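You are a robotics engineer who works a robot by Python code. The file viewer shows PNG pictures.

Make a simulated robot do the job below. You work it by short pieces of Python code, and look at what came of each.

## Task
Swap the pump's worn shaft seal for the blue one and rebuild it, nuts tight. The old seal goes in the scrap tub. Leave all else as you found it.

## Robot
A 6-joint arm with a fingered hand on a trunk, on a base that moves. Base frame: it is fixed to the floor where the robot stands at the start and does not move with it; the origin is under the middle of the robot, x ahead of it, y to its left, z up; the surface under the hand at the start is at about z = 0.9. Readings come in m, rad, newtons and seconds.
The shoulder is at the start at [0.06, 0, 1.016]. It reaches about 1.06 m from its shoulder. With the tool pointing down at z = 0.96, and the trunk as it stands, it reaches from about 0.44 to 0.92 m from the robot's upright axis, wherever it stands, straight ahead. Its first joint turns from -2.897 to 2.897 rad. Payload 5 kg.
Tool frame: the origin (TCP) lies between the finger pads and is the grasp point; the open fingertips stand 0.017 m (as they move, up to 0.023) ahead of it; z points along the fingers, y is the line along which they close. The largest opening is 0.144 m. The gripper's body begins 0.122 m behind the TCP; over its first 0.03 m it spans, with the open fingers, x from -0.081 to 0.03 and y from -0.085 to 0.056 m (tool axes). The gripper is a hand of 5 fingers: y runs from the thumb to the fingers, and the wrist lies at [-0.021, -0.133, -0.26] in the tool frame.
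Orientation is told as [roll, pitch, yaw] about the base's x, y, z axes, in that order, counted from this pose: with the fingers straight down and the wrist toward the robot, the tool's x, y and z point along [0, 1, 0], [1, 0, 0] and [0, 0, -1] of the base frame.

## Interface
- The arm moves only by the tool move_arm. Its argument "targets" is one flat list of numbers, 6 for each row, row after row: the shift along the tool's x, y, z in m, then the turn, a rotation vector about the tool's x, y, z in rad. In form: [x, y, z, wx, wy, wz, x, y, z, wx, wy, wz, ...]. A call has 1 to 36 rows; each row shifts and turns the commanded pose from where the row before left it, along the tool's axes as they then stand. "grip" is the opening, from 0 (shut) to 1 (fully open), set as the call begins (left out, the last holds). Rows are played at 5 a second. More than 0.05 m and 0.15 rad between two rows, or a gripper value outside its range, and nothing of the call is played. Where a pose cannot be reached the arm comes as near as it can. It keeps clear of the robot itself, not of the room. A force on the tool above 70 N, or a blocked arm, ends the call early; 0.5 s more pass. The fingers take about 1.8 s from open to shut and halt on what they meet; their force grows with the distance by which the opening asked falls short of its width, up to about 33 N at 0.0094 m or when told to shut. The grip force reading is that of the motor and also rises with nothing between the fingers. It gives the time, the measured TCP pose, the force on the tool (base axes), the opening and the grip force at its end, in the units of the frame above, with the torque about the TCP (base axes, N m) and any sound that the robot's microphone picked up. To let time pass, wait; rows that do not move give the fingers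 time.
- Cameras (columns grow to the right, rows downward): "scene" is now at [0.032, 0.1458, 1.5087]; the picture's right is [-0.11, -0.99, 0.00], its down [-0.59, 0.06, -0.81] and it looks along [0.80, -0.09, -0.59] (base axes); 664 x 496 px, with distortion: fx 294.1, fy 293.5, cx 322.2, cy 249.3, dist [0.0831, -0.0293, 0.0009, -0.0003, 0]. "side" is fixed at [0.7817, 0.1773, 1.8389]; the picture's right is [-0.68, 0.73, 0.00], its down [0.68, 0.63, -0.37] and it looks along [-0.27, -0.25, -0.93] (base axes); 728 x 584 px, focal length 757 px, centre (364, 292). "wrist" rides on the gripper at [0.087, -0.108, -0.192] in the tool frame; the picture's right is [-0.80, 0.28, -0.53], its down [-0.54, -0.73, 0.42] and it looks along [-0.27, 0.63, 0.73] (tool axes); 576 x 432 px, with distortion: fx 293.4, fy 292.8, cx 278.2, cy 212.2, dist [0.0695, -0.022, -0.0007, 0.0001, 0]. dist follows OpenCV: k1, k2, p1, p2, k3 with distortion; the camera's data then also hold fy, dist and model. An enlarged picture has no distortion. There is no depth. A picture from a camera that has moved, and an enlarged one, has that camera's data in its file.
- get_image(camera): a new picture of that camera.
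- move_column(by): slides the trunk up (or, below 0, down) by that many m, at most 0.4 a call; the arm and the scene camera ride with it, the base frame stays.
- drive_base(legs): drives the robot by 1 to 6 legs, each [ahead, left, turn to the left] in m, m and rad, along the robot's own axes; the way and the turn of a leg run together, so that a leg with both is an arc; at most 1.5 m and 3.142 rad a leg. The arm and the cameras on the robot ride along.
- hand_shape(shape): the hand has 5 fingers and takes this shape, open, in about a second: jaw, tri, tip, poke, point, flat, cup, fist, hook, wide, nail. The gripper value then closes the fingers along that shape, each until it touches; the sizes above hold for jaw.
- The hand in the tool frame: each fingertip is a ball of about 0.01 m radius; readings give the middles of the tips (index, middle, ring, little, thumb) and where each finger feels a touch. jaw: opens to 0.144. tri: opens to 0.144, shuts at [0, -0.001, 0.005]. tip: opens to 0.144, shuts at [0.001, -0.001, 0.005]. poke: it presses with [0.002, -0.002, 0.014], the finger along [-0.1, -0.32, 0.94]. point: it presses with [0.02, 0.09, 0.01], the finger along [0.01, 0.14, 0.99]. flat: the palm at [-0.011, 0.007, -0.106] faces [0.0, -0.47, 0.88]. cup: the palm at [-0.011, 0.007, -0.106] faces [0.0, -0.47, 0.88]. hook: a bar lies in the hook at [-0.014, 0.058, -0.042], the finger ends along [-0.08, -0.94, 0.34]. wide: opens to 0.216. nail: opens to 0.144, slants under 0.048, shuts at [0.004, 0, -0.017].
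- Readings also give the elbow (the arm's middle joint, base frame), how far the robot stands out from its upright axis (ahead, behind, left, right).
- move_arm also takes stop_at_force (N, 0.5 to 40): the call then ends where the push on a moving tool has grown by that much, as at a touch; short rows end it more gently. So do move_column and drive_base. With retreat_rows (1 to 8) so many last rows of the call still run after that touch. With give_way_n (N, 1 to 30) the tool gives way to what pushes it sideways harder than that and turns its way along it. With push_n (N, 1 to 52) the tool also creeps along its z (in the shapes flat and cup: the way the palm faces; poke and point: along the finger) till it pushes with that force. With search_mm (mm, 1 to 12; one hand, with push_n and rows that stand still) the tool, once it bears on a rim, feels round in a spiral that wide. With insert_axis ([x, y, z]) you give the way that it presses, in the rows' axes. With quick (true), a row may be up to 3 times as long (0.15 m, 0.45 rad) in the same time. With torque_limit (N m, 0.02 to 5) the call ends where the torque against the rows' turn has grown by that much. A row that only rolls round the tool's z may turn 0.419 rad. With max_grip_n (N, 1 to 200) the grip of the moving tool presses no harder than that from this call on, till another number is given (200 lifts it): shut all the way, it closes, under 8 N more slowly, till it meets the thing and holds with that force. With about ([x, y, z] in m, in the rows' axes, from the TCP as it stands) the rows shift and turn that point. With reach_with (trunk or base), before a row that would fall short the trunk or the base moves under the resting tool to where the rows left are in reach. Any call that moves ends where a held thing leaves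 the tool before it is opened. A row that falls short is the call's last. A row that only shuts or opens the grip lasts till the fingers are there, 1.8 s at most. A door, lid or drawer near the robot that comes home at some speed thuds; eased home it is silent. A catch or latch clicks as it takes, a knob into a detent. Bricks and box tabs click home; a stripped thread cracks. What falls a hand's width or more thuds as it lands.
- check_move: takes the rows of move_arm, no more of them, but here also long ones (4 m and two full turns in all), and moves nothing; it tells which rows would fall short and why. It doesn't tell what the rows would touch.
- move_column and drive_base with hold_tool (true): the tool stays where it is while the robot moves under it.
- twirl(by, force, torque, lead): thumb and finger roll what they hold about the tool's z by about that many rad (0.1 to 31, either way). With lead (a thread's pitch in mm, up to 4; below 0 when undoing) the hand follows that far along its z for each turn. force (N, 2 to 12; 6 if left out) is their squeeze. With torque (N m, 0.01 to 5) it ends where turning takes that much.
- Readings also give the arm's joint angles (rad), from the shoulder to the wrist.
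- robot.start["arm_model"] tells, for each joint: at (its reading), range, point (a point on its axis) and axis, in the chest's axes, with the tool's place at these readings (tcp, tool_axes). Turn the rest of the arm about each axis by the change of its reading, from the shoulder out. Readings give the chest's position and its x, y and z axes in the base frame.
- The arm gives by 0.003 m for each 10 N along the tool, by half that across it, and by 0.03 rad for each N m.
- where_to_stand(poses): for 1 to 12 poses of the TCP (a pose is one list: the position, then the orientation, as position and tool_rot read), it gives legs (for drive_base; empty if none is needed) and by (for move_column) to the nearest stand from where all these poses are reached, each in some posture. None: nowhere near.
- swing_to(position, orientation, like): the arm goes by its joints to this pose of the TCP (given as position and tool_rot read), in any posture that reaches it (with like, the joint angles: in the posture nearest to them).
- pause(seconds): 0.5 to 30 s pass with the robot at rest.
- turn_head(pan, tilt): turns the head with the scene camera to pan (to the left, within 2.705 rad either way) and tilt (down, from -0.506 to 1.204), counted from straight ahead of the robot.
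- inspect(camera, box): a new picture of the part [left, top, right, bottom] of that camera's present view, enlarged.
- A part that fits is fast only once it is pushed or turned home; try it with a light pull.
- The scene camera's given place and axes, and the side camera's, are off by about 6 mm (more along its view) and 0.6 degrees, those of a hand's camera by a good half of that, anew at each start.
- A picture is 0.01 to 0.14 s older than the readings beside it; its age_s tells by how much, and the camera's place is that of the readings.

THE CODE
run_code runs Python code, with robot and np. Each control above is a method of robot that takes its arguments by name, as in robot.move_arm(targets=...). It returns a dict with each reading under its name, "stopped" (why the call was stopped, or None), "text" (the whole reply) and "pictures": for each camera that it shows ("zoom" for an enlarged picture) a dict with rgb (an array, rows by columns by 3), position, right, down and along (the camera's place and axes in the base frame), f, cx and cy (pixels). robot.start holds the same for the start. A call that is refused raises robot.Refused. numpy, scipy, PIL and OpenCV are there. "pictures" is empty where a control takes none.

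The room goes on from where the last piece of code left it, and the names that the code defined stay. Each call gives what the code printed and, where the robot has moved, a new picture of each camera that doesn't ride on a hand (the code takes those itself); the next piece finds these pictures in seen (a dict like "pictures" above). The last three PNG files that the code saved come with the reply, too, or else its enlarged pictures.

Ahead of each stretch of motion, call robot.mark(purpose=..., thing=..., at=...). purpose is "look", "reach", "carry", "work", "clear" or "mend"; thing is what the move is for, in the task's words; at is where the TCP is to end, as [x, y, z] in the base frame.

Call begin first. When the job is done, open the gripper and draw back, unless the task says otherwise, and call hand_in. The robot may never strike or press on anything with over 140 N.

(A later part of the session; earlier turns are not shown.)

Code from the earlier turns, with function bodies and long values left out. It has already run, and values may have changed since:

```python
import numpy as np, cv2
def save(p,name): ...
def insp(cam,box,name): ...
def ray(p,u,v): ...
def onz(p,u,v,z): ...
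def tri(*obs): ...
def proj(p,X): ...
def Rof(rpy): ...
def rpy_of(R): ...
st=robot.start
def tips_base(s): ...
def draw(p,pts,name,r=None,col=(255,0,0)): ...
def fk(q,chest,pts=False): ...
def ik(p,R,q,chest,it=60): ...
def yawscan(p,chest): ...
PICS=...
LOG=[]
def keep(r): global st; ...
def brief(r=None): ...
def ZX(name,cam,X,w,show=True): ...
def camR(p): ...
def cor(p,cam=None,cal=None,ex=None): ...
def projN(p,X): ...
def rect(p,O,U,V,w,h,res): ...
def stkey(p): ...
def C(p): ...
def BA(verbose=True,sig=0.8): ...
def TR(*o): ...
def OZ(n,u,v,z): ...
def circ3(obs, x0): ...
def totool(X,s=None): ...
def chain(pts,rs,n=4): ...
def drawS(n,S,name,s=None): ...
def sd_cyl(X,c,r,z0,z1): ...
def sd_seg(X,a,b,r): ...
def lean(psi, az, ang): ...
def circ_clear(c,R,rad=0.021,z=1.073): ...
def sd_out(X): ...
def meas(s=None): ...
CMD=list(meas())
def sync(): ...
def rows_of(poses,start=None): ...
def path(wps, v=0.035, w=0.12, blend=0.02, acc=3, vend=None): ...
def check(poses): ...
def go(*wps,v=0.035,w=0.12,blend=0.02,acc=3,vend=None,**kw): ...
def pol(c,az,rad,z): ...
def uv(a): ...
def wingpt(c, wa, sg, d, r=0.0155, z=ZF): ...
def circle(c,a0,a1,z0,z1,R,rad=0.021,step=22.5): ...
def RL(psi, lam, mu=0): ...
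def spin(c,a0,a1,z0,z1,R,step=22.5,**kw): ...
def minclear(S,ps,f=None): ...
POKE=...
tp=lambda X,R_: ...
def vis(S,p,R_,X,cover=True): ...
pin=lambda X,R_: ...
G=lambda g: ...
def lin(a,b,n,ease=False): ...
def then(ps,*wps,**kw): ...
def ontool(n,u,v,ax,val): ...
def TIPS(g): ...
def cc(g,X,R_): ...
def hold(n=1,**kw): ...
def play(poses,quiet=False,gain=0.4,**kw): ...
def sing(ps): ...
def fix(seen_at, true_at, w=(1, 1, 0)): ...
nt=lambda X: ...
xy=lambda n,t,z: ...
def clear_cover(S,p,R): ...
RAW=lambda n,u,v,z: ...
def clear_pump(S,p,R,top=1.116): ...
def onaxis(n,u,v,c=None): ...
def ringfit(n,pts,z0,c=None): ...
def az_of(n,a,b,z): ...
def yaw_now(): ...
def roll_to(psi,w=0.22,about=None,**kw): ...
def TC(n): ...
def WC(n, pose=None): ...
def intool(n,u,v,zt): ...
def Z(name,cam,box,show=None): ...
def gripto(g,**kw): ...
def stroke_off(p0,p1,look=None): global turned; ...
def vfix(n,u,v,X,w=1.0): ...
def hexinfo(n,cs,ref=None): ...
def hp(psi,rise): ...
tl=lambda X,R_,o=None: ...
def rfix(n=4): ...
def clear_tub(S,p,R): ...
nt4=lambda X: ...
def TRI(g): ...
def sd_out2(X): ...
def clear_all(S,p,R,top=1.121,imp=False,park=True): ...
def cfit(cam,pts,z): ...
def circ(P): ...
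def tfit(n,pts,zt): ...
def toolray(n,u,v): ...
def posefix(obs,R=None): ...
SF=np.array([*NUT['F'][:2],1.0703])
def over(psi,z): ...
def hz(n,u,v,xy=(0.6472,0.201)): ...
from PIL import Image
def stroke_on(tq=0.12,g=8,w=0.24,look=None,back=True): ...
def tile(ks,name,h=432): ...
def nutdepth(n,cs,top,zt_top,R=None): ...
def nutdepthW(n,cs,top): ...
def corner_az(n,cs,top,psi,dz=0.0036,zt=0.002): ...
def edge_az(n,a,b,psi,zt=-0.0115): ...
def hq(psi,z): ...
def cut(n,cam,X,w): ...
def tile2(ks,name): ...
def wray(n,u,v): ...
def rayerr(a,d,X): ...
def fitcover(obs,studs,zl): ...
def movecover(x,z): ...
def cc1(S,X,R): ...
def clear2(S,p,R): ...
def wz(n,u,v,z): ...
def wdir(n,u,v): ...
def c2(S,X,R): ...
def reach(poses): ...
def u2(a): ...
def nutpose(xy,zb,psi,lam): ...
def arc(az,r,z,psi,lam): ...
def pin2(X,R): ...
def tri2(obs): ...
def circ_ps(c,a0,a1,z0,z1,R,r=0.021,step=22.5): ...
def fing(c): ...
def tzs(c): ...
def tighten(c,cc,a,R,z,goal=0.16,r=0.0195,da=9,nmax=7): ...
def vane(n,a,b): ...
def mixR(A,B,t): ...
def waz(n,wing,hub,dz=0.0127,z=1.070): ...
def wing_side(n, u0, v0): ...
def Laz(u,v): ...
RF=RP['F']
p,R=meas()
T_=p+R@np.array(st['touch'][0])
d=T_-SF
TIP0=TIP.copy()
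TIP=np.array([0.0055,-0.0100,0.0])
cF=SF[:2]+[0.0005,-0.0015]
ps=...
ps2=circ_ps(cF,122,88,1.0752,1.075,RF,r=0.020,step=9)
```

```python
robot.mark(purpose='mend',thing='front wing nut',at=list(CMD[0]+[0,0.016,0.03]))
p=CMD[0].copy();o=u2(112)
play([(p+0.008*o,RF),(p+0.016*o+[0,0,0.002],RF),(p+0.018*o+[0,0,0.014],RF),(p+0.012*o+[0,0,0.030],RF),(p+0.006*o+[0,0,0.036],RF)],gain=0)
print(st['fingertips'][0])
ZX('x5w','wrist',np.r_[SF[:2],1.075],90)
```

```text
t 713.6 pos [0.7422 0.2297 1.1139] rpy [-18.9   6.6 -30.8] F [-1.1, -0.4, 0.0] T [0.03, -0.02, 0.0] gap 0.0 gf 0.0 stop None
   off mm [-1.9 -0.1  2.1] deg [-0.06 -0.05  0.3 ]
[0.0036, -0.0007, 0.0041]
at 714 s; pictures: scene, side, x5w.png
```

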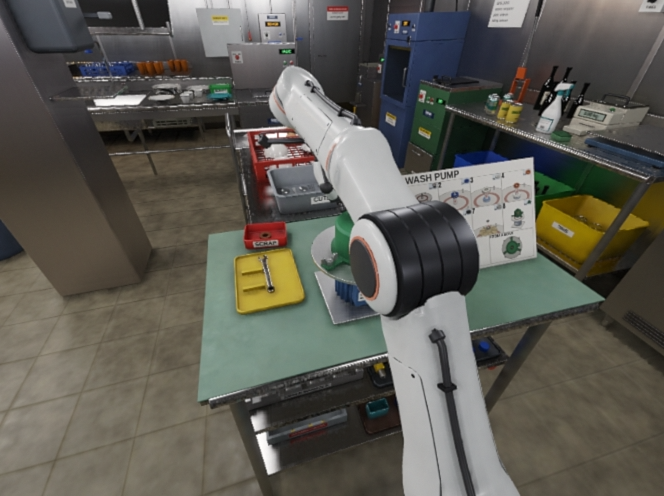

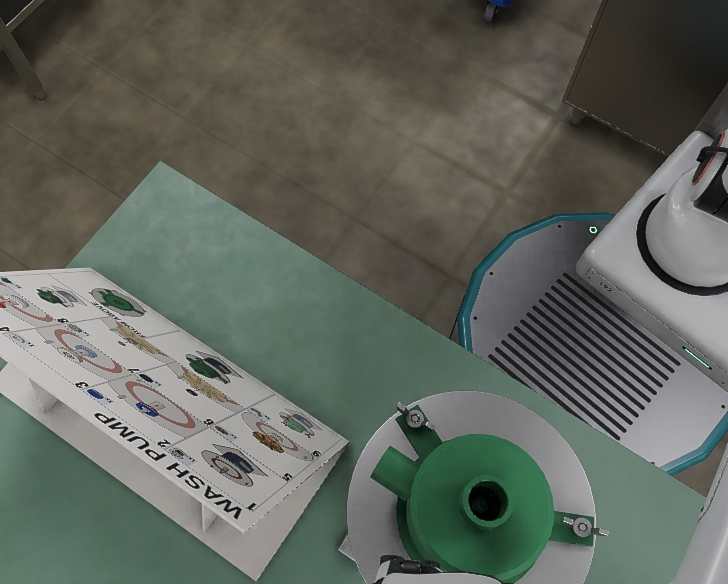

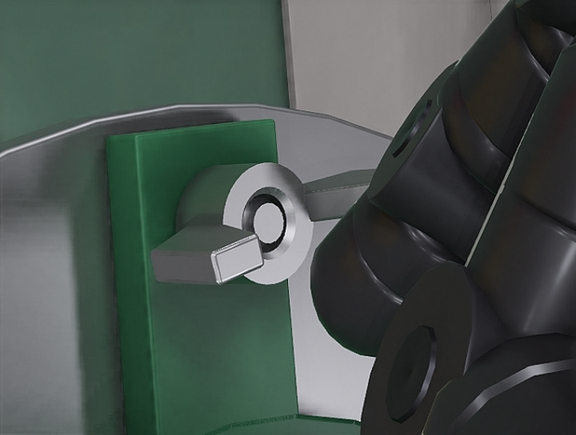

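```python
TIP=TIP0.copy()
wa,_=waz('x5w',(237,259),(268,222));print(wa,wz('x5w',268,223,1.0703),wdir('x5w',268,223))
cF=SF[:2]+[0.0008,-0.0005]
a0=wa-180+72
wps=[tp(np.r_[cF,1.103]+0.022*u2(a0+15),RF),tp(np.r_[cF,1.0745]+0.021*u2(a0),RF)]
ps=path(wps,v=0.025,blend=0.008)
a1=-78
ps2=circ_ps(cF,a0,a1,1.0745,1.0742,RF,r=0.020,step=13)
print(minclear(POKE,ps+ps2+circ_ps(cF,a1,-150,1.0742,1.0742,RF,r=0.02)))
robot.mark(purpose='mend',thing='front wing nut',at=list(wps[-1][0]))
play(ps,gain=0,quiet=True);fing(SF)
robot.mark(purpose='work',thing='front wing nut',at=list(tp(np.r_[cF,1.074]+0.02*u2(-130),RF)[0]))
if np.linalg.norm(st['ft_force'])<2.5:
    play(ps2,gain=0,quiet=True);fing(SF);print(st['fingertips'][0],st.get('touch'))
ZX('x5w','wrist',np.r_[SF[:2],1.075],90)
```

```text
109.3 [0.7526 0.2184 1.0703] [ 0.0429 -0.8753]
5.4
finger az 12 r 20.7 z 1.0776 | cmd az -0 r 21.8 | F [-0.2 -1.   0.4] Tz about stud -0.050
finger az -78 r 18.9 z 1.0761 | cmd az -76 r 20.7 | F [ 1.8 -0.6 -0.4] Tz about stud 0.023
[0.0031, 0.0005, 0.0051] [[0.0025, -0.0071, 0.0064], None, None, None, None]
at 717 s; pictures: scene, side, x5w.png
```

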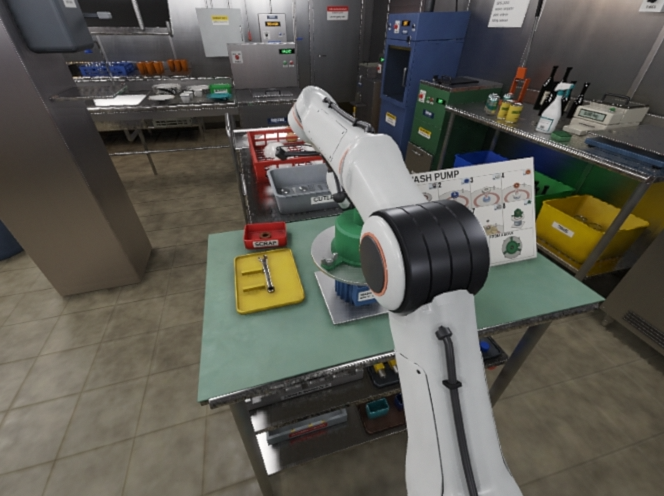

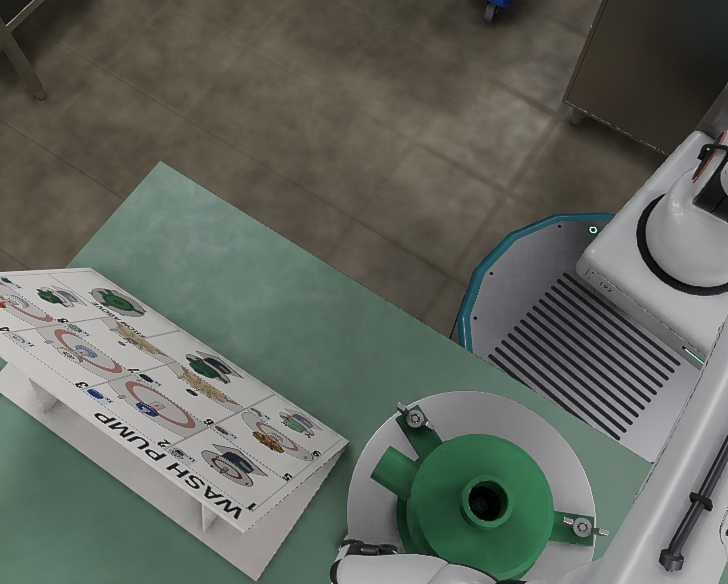

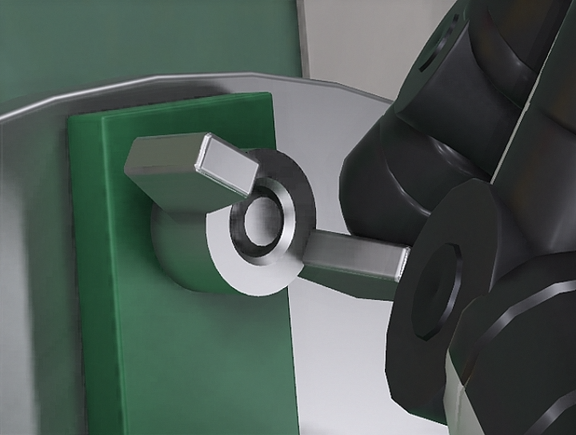

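```python
print(waz('x5w',(227,164),(261,221)))
play(circ_ps(cF,-78,-125,1.0742,1.0742,RF,r=0.020,step=7),gain=0,stop_at_force=5.5);aF=fing(SF);print(st['fingertips'][0],st.get('touch'))
ZX('x5w','wrist',np.r_[SF[:2],1.075],90)
```

```text
(np.float64(68.4), np.float64(17.4))
t 719.0 pos [0.739  0.2    1.0815] rpy [-18.9   6.4 -30.8] F [2.7, -2.7, -0.1] T [0.02, -0.05, -0.01] gap 0.0 gf 0.0 stop None
   off mm [-0.3 -0.2  1.9] deg [-0.21 -0.29  0.3 ]
    touch: [[0.0057, -0.0022, 0.005], -, -, -, -]
finger az -115 r 20.8 z 1.0755 | cmd az -122 r 20.0 | F [ 2.7 -2.7 -0.1] Tz about stud 0.070
[0.0025, 0.0035, 0.0051] [[0.0057, -0.0022, 0.005], None, None, None, None]
at 719 s; pictures: scene, side, x5w.png
```

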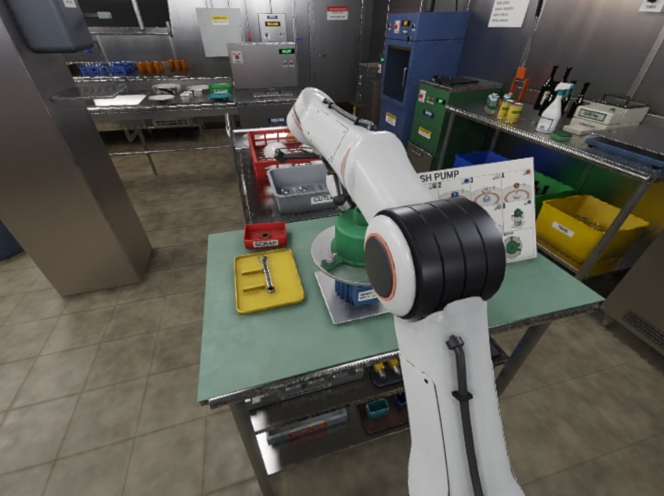

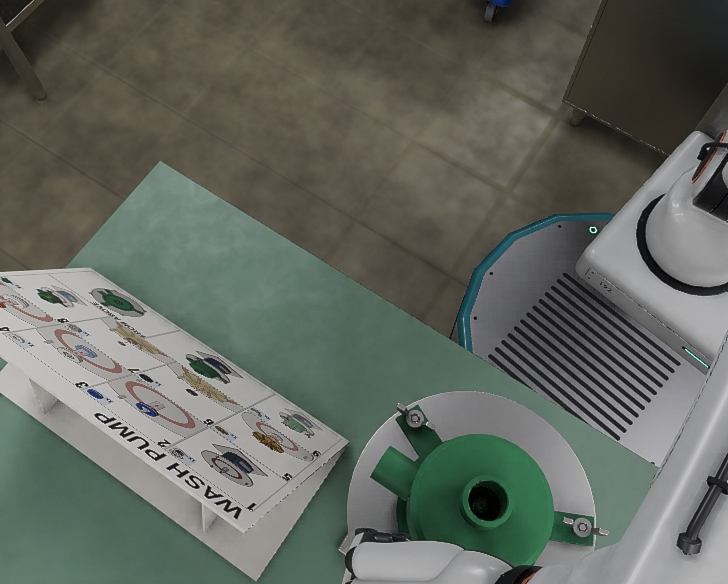

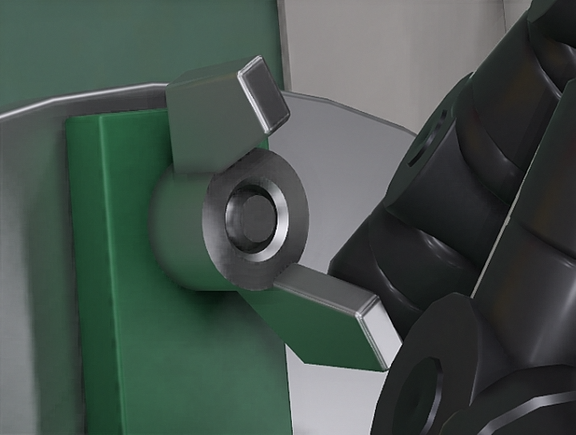

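```python
print(waz('x5w',(264,96),(256,220)))
aF=tighten(SF,cF,-125,RF,1.0742,goal=0.175,r=0.020,da=9,nmax=4)
print(st['fingertips'][0],st.get('touch'))
ZX('x5w','wrist',np.r_[SF[:2],1.075],90)
```

```text
(np.float64(37.4), np.float64(17.3))
finger az -123 r 19.8 z 1.0766 | cmd az -131 r 19.8 | F [ 4.7 -5.4 -1.1] Tz about stud 0.127
finger az -129 r 21.0 z 1.0765 | cmd az -137 r 19.7 | F [ 7.1 -7.5 -1.3] Tz about stud 0.173
finger az -128 r 21.1 z 1.0765 | cmd az -142 r 19.7 | F [ 6.8 -9.4 -1.3] Tz about stud 0.168
finger az -133 r 19.7 z 1.0767 | cmd az -148 r 19.6 | F [ 6.8 -8.3 -1.3] Tz about stud 0.176
[0.0029, 0.0024, 0.0055] [[0.0067, -0.0016, 0.0042], None, None, None, None]
at 722 s; pictures: scene, side, x5w.png
```

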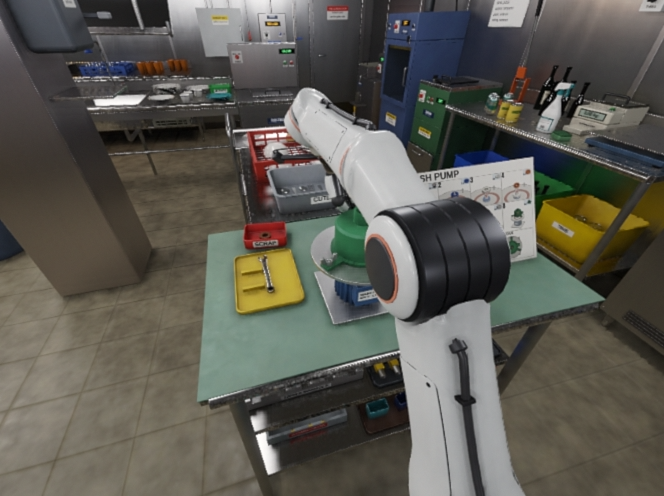

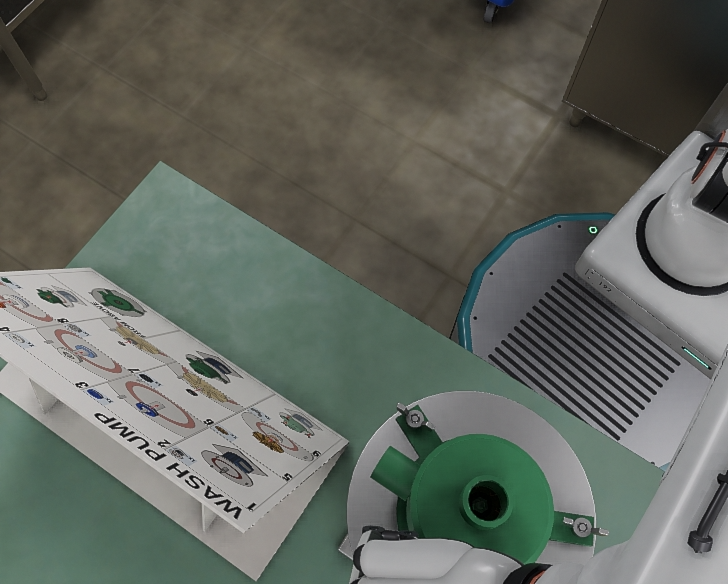

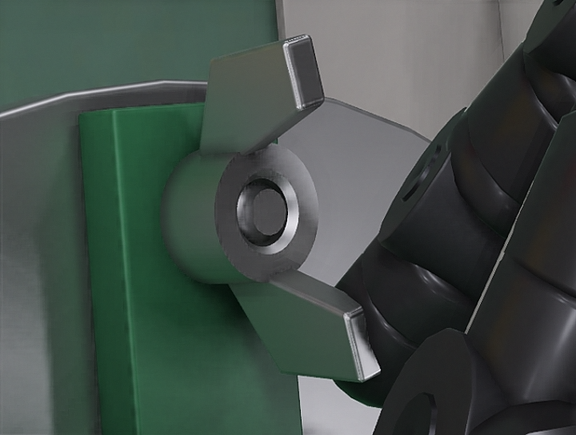

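```python
print(waz('x5w',(305,72),(267,212)),waz('x5w',(362,343),(267,212)))
for l in LOG[-6:]:
    p=np.array(l['position']);from_rot=None
    print(l['time'],l['position'],l['ft_force'],l['ft_torque'],l.get('touch') and l['touch'][0],l['text'].split('head pan')[-1][25:])
# lever arm from the touch point
p,R=meas();T_=p+R@np.array(st['touch'][0]);d=T_-SF;F=np.array(st['ft_force']);print(np.linalg.norm(d[:2]),np.degrees(np.arctan2(d[1],d[0])),np.cross(d,F)[2])
print([ (l['time'],l['text'][-160:]) for l in LOG if 'sound' in l['text'] or 'crack' in l['text'] or 'click' in l['text']])
```

```text
(np.float64(20.0), np.float64(17.2)) (np.float64(-162.1), np.float64(16.9))
716.9 [0.7542, 0.1984, 1.0819] [1.8, -0.6, -0.4] [0.01, 0.0, -0.01] [0.0025, -0.0071, 0.0064] 
719.0 [0.739, 0.2, 1.0815] [2.7, -2.7, -0.1] [0.02, -0.05, -0.01] [0.0057, -0.0022, 0.005] 
719.9 [0.7376, 0.2018, 1.0828] [4.7, -5.4, -1.1] [-0.03, -0.04, -0.02] [0.0068, -0.0043, 0.0048] 
720.8 [0.7363, 0.2004, 1.0825] [7.1, -7.5, -1.3] [-0.02, 0.02, -0.06] [0.0074, -0.0038, 0.002] 
721.5 [0.7362, 0.2016, 1.0822] [6.8, -9.4, -1.3] [-0.05, -0.03, -0.08] [0.0077, -0.0029, 0.0026] 
722.2 [0.7352, 0.2037, 1.0831] [6.8, -8.3, -1.3] [-0.06, -0.05, -0.05] [0.0067, -0.0016, 0.0042] 
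0.017342793778106467 -149.1865699521692 0.18403533251445758
[]
at 722 s; pictures: none, as the robot has not moved
```

```python
home=(np.array([0.55,0.40,1.26]),RL(0,0))
robot.mark(purpose='clear',thing='pump',at=list(home[0]))
back=[tp(np.r_[cF,1.0745]+0.021*u2(-112),RF)]
wps=[tp(np.r_[cF,1.108]+0.024*u2(-95),RF),tp(np.array([0.755,0.235,1.19]),mixR(RF,home[1],0.25)),(np.array([0.67,0.33,1.245]),mixR(RF,home[1],0.7)),home]
ps=back+path(wps,v=0.04,w=0.13,blend=0.025)
c=minclear(POKE,ps);print(len(ps),c);check(ps)
if c>3:
    play(back,gain=0,quiet=True)
    play(path(wps,v=0.04,w=0.13,blend=0.025),gain=0)
    keep(robot.hand_shape(shape='jaw'));brief()
    Z('end','wrist',[0,0,576,432]);Image.fromarray(PICS['end']['rgb']).save('end.png')
    ZX('ends','scene',np.array([0.6474,0.2006,1.06]),140)
    ZX('endd','side',np.array([0.6474,0.2006,1.06]),300)
```

```text
14 5.6
check: every row is in reach
fingertips at the last pose, as now bent (base frame): [[0.551, 0.404, 1.257], [0.543, 0.388, 1.329], [0.538, 0.365, 1.34], [0.536, 0.348, 1.35], [0.543, 0.41, 1.32]]
t 726.1 pos [0.547  0.4015 1.2605] rpy [-0.2  0.   0.1] F [-0.3, -0.6, -0.6] T [0.01, 0.03, 0.0] gap 0.0 gf 0.1 stop None
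   off mm [-3.   1.5  0.5] deg [-0.23 -0.    0.11]
t 727.0 pos [0.5472 0.4014 1.2604] rpy [-0.1  0.   0.2] F [0.3, 0.0, 0.1] T [-0.02, -0.01, 0.03] gap 0.1374 gf 0.0 stop None
at 727 s; pictures: scene, side, end.png, ends.png, endd.png
```

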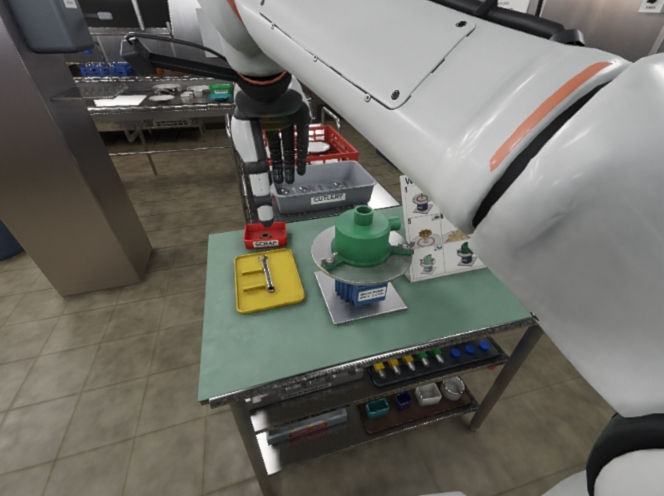

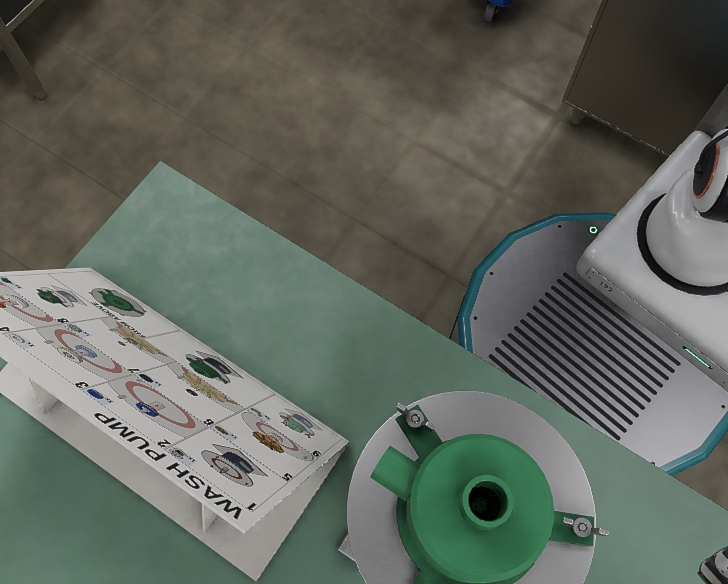

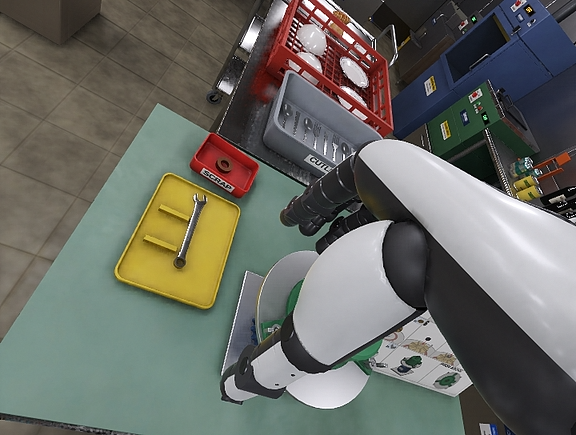

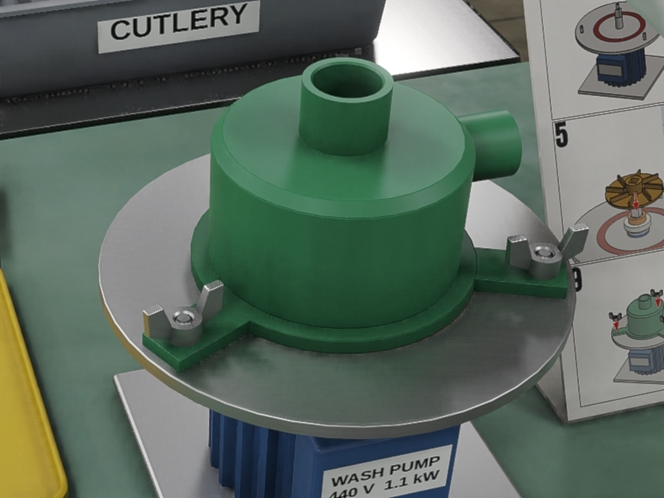

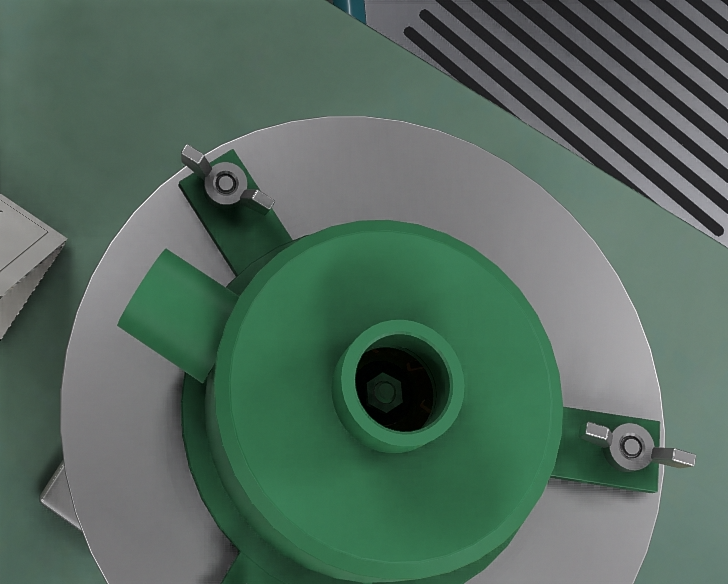

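```python
ZX('endt','scene',np.array([0.76,0.46,0.91]),130,show=False)
tile(['tray0z','endt','sc2','sd0'],'t1.png')
print(PICS['tray0z']['position'],PICS['sc2']['position'])
```

```text
[0.032  0.1458 1.5087] [0.066  0.3475 1.5062]
at 727 s; pictures: t1.png
```

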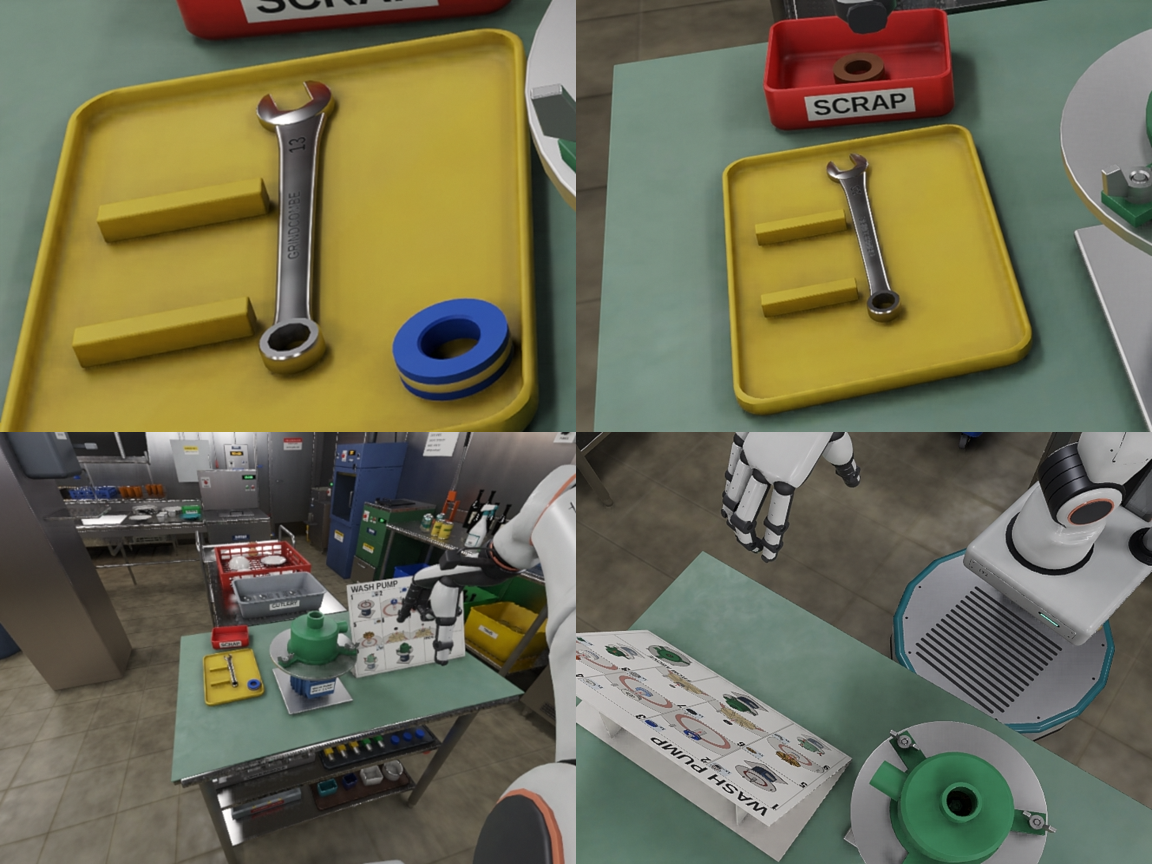

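Request:
hand_in()

```text
Handed in.
```

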